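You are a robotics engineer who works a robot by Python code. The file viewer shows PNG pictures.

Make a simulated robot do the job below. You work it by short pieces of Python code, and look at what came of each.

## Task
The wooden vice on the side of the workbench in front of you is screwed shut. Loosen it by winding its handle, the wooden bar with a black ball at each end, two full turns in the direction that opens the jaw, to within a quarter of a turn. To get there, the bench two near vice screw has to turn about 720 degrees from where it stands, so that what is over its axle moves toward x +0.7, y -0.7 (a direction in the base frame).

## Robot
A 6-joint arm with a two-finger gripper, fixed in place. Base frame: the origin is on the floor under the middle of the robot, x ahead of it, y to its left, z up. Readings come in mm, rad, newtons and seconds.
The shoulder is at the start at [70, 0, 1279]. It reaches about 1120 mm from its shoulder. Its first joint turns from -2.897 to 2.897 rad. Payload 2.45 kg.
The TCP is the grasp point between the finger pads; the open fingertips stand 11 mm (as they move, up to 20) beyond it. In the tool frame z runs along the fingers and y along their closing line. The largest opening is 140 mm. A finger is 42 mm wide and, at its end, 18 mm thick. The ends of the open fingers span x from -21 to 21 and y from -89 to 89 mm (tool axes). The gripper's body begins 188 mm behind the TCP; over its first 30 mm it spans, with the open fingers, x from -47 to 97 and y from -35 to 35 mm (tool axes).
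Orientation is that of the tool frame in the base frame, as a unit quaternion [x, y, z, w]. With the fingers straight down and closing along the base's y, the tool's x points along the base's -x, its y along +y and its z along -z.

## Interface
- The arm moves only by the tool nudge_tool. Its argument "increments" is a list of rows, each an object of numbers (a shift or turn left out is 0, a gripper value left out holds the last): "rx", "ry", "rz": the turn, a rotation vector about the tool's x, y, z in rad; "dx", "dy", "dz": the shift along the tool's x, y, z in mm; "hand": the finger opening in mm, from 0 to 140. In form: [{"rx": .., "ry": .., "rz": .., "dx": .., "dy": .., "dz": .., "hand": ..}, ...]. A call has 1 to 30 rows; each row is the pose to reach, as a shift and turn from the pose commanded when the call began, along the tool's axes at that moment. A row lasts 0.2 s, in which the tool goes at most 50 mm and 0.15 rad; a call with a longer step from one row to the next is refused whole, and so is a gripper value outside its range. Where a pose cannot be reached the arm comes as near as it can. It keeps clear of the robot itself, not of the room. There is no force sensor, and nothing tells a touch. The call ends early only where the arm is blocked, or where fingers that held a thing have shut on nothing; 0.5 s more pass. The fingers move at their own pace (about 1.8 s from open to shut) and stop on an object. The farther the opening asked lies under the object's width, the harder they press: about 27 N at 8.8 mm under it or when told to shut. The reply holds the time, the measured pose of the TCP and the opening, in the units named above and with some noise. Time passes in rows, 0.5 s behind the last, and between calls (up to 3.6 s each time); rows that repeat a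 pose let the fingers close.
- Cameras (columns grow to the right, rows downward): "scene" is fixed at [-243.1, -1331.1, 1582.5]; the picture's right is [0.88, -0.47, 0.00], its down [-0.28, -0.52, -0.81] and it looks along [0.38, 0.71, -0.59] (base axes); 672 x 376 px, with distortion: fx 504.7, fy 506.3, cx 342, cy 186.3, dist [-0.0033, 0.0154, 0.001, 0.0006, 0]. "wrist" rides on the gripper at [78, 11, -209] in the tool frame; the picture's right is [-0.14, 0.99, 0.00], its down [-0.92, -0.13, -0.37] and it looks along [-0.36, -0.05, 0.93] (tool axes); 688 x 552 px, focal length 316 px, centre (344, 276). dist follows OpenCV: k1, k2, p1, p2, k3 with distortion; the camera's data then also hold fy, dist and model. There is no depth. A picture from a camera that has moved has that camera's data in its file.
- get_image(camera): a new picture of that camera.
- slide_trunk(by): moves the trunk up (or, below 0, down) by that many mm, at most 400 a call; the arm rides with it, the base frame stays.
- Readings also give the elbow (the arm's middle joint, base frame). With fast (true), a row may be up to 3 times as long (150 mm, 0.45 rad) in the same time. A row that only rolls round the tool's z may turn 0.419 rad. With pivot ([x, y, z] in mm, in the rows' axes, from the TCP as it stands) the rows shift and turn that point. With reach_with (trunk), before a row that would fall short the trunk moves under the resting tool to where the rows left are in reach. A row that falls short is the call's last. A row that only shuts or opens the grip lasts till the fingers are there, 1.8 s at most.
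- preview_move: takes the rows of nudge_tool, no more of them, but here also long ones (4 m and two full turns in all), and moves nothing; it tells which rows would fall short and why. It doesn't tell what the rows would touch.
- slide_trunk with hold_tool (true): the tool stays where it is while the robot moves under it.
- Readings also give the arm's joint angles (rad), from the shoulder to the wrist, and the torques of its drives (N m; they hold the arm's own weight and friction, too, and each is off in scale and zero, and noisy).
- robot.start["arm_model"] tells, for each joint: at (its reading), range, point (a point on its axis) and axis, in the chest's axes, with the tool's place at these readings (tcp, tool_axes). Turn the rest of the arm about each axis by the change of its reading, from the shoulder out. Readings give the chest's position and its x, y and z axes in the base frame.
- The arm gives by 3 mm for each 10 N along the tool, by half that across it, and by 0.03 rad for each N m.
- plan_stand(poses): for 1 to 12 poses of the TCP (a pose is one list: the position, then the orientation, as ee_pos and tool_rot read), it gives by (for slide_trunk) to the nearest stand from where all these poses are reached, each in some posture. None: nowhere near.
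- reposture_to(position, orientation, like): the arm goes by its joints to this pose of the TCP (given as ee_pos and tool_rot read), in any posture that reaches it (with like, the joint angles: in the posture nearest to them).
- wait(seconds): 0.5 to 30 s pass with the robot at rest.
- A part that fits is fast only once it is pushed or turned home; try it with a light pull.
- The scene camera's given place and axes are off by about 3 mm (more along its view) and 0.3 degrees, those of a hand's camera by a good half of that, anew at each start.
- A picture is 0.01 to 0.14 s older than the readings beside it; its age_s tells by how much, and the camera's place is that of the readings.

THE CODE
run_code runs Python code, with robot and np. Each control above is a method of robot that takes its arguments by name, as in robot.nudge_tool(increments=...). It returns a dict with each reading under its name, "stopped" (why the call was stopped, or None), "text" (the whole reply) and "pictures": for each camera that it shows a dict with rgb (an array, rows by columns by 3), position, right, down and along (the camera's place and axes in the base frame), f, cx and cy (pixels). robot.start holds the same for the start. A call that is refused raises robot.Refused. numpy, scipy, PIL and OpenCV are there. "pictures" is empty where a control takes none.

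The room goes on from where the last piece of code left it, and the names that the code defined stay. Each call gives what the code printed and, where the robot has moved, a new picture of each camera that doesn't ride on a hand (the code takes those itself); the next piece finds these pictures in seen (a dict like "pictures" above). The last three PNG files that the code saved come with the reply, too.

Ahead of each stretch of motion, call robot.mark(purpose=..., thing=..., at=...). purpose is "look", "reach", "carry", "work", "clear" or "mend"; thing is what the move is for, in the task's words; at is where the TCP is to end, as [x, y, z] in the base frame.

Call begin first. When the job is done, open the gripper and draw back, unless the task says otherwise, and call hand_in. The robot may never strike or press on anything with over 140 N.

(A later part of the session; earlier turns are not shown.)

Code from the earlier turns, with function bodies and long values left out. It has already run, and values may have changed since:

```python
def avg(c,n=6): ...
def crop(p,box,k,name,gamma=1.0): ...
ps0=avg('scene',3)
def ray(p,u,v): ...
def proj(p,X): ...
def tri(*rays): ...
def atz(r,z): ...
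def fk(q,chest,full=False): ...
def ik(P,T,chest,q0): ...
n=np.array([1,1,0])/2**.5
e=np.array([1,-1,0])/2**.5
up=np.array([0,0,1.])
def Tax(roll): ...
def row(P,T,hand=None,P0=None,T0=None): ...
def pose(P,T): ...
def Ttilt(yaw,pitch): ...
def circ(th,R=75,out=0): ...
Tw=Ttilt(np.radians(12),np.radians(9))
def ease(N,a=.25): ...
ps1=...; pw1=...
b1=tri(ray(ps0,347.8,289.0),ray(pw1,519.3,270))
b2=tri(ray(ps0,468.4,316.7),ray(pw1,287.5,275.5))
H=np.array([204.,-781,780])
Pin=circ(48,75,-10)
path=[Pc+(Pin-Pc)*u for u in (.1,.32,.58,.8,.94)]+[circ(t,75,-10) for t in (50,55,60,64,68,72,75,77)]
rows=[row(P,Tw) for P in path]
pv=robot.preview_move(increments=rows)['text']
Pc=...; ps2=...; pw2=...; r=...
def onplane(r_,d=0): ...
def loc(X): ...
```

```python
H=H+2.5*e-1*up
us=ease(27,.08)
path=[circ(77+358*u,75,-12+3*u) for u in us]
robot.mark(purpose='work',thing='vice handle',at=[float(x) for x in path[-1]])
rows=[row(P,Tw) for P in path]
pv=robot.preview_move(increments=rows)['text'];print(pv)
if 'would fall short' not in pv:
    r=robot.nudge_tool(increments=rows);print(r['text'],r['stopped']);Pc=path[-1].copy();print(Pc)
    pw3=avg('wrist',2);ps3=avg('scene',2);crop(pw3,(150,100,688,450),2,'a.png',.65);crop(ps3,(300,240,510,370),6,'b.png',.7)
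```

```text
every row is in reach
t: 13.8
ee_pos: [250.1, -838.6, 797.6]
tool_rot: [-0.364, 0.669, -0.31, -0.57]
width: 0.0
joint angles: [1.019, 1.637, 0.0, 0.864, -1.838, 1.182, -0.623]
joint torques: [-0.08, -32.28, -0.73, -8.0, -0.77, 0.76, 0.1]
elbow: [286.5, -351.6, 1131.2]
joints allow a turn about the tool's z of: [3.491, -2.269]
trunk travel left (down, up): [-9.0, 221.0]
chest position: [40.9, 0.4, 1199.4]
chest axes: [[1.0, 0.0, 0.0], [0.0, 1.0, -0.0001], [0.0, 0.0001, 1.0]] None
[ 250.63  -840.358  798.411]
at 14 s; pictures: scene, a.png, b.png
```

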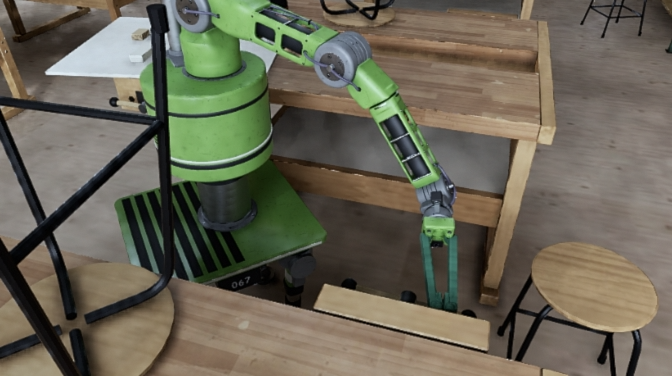

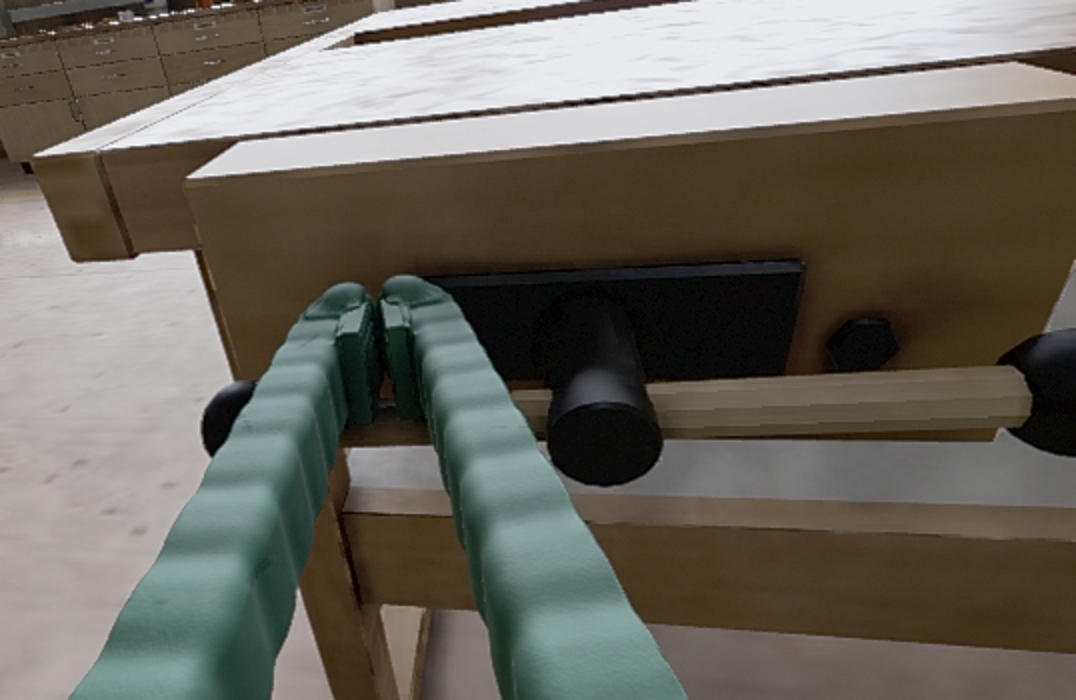

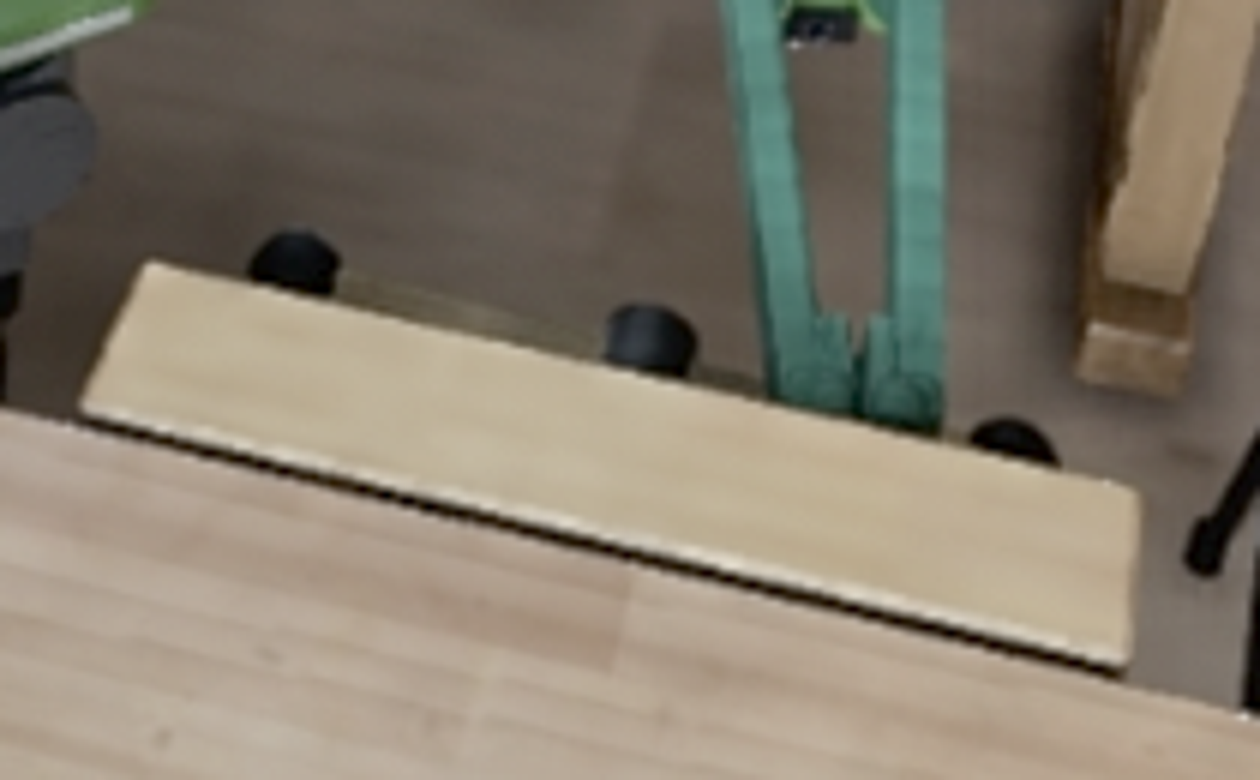

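```python
path=[circ(75+358*u,75,-9+5*u) for u in us]
robot.mark(purpose='work',thing='vice handle',at=[float(x) for x in path[-1]])
rows=[row(P,Tw) for P in path]
r=robot.nudge_tool(increments=rows);print(r['text'],r['stopped']);Pc=path[-1].copy();print(Pc)
pw4=avg('wrist',2);ps4=avg('scene',2);crop(pw4,(150,100,688,450),2,'a.png',.65);crop(ps4,(300,240,510,370),6,'b.png',.7)
from scipy.ndimage import map_coordinates
def jaw_edge(p):
    g=p['rgb'].astype(float).mean(2);ds=np.arange(-80,-35,.25);prof=0
    for t in list(range(-100,-30,3))+list(range(-150,-135,3)):
        uv=proj(p,np.array([H+t*e+d*n+up*(850-H[2]) for d in ds]));prof=prof+map_coordinates(g,[uv[:,1],uv[:,0]],order=1)
    mid=(prof[:20].mean()+prof[-20:].mean())/2;return ds[np.argmax(prof<mid)]
print([jaw_edge(p) for p in (ps0,ps2,ps3,ps4)])
```

```text
t: 19.5
ee_pos: [254.2, -833.8, 800.9]
tool_rot: [-0.363, 0.669, -0.31, -0.57]
width: 0.0
joint angles: [1.012, 1.62, 0.0, 0.892, -1.836, 1.189, -0.613]
joint torques: [0.03, -32.13, -0.96, -8.0, -0.76, 0.81, 0.05]
elbow: [289.7, -350.0, 1137.5]
joints allow a turn about the tool's z of: [3.491, -2.269]
trunk travel left (down, up): [-9.0, 221.0]
chest position: [40.9, 0.4, 1199.4]
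chest axes: [[1.0, 0.0, 0.0], [0.0, 1.0, -0.0001], [0.0, 0.0001, 1.0]] None
[ 253.655 -836.312  800.928]
[np.float64(-66.0), np.float64(-66.25), np.float64(-60.25), np.float64(-54.0)]
at 20 s; pictures: scene, a.png, b.png
```

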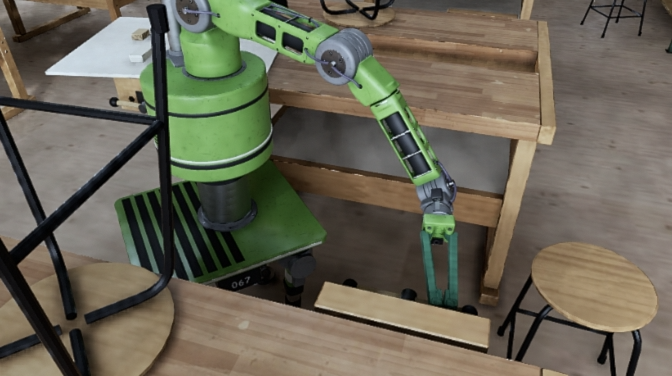

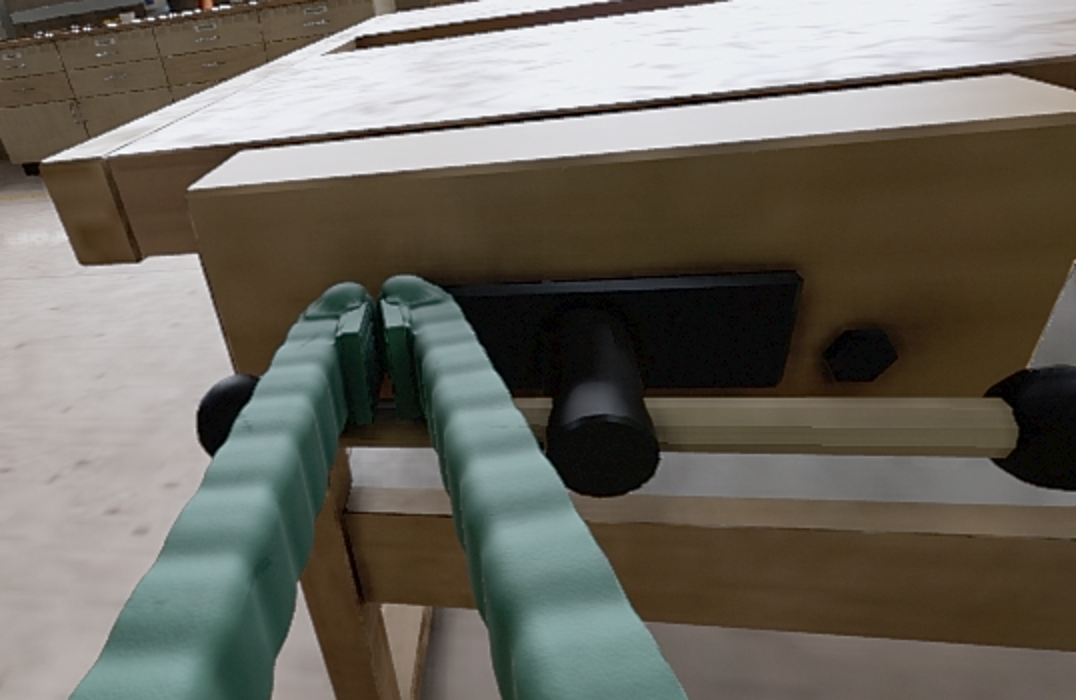

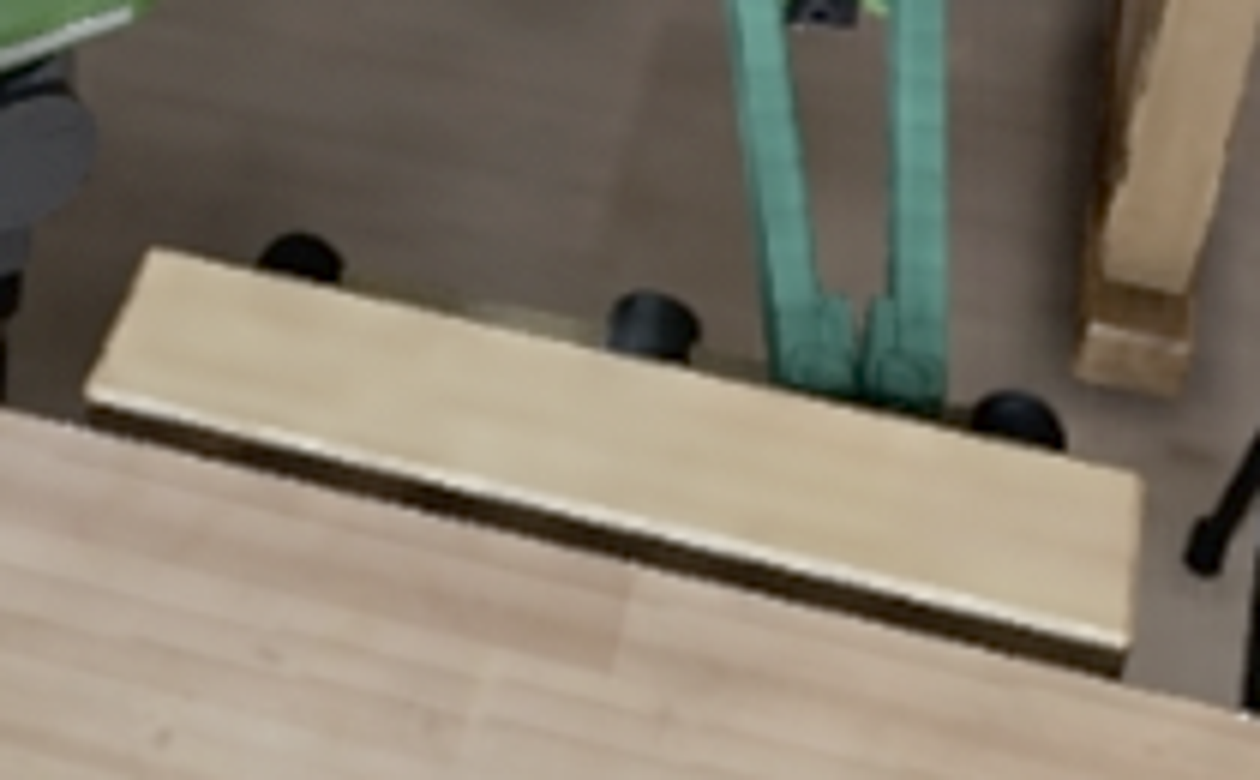

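```python
z=Tw[:,2]
steps=[(3,7,0),(15,16,0),(38,23,0),(66,28,0),(95,32,140),(120,35,140),(140,37,140),(156,38,140),(168,39,140),(176,40,140),(180,40,140)]
path=[Pc-b*z+h*up for b,h,_ in steps]
robot.mark(purpose='clear',thing='vice handle',at=[float(x) for x in path[-1]])
rows=[row(P,Tw,st[2]) for P,st in zip(path,steps)]
pv=robot.preview_move(increments=rows)['text'];print(pv)
if 'would fall short' not in pv:
    r=robot.nudge_tool(increments=rows);print(r['text'],r['stopped']);Pc=path[-1].copy()
    pw5=avg('wrist',2);ps5=avg('scene',2);crop(pw5,(0,0,688,552),2,'a.png',.7);crop(ps5,(300,240,510,370),6,'b.png',.7)
    print(jaw_edge(ps5))
```

```text
every row is in reach
t: 22.2
ee_pos: [350.3, -687.2, 869.8]
tool_rot: [-0.362, 0.669, -0.309, -0.571]
width: 128.0
joint angles: [0.75, 1.36, 0.0, 1.33, -1.656, 1.353, -0.456]
joint torques: [-0.42, -31.79, -1.16, -6.61, -0.68, 1.47, 0.01]
elbow: [375.6, -283.8, 1248.5]
joints allow a turn about the tool's z of: [3.316, -2.443]
trunk travel left (down, up): [-9.0, 221.0]
chest position: [40.8, 0.4, 1199.4]
chest axes: [[1.0, 0.0, 0.0001], [0.0, 1.0, -0.0001], [-0.0001, 0.0001, 1.0]] None
-54.0
at 22 s; pictures: scene, a.png, b.png
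```

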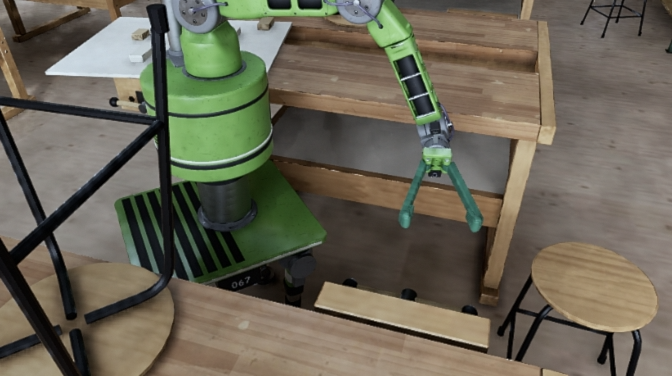

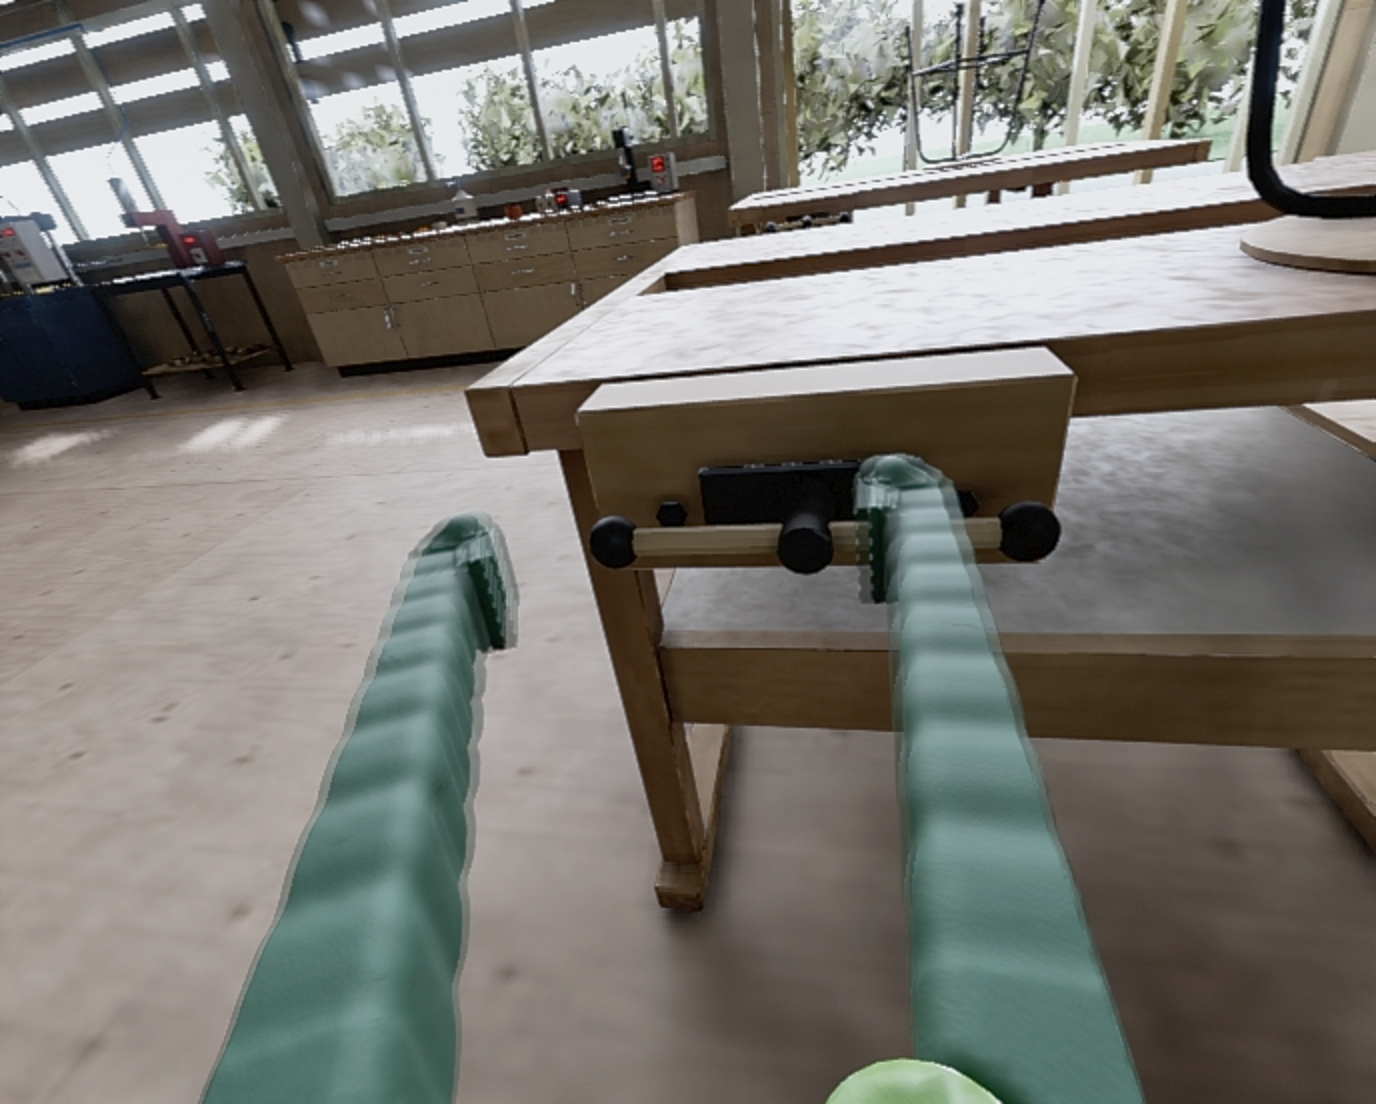

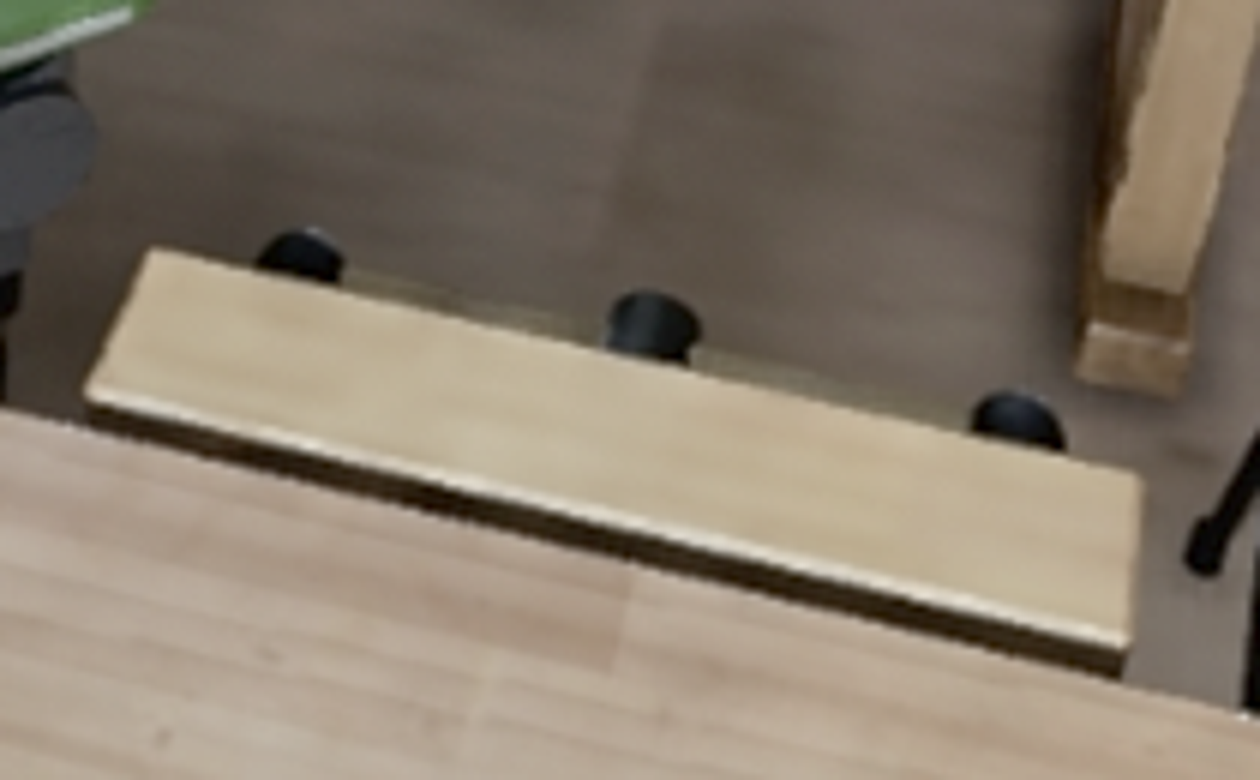

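Request:
hand_in()

```text
Handed in.
```

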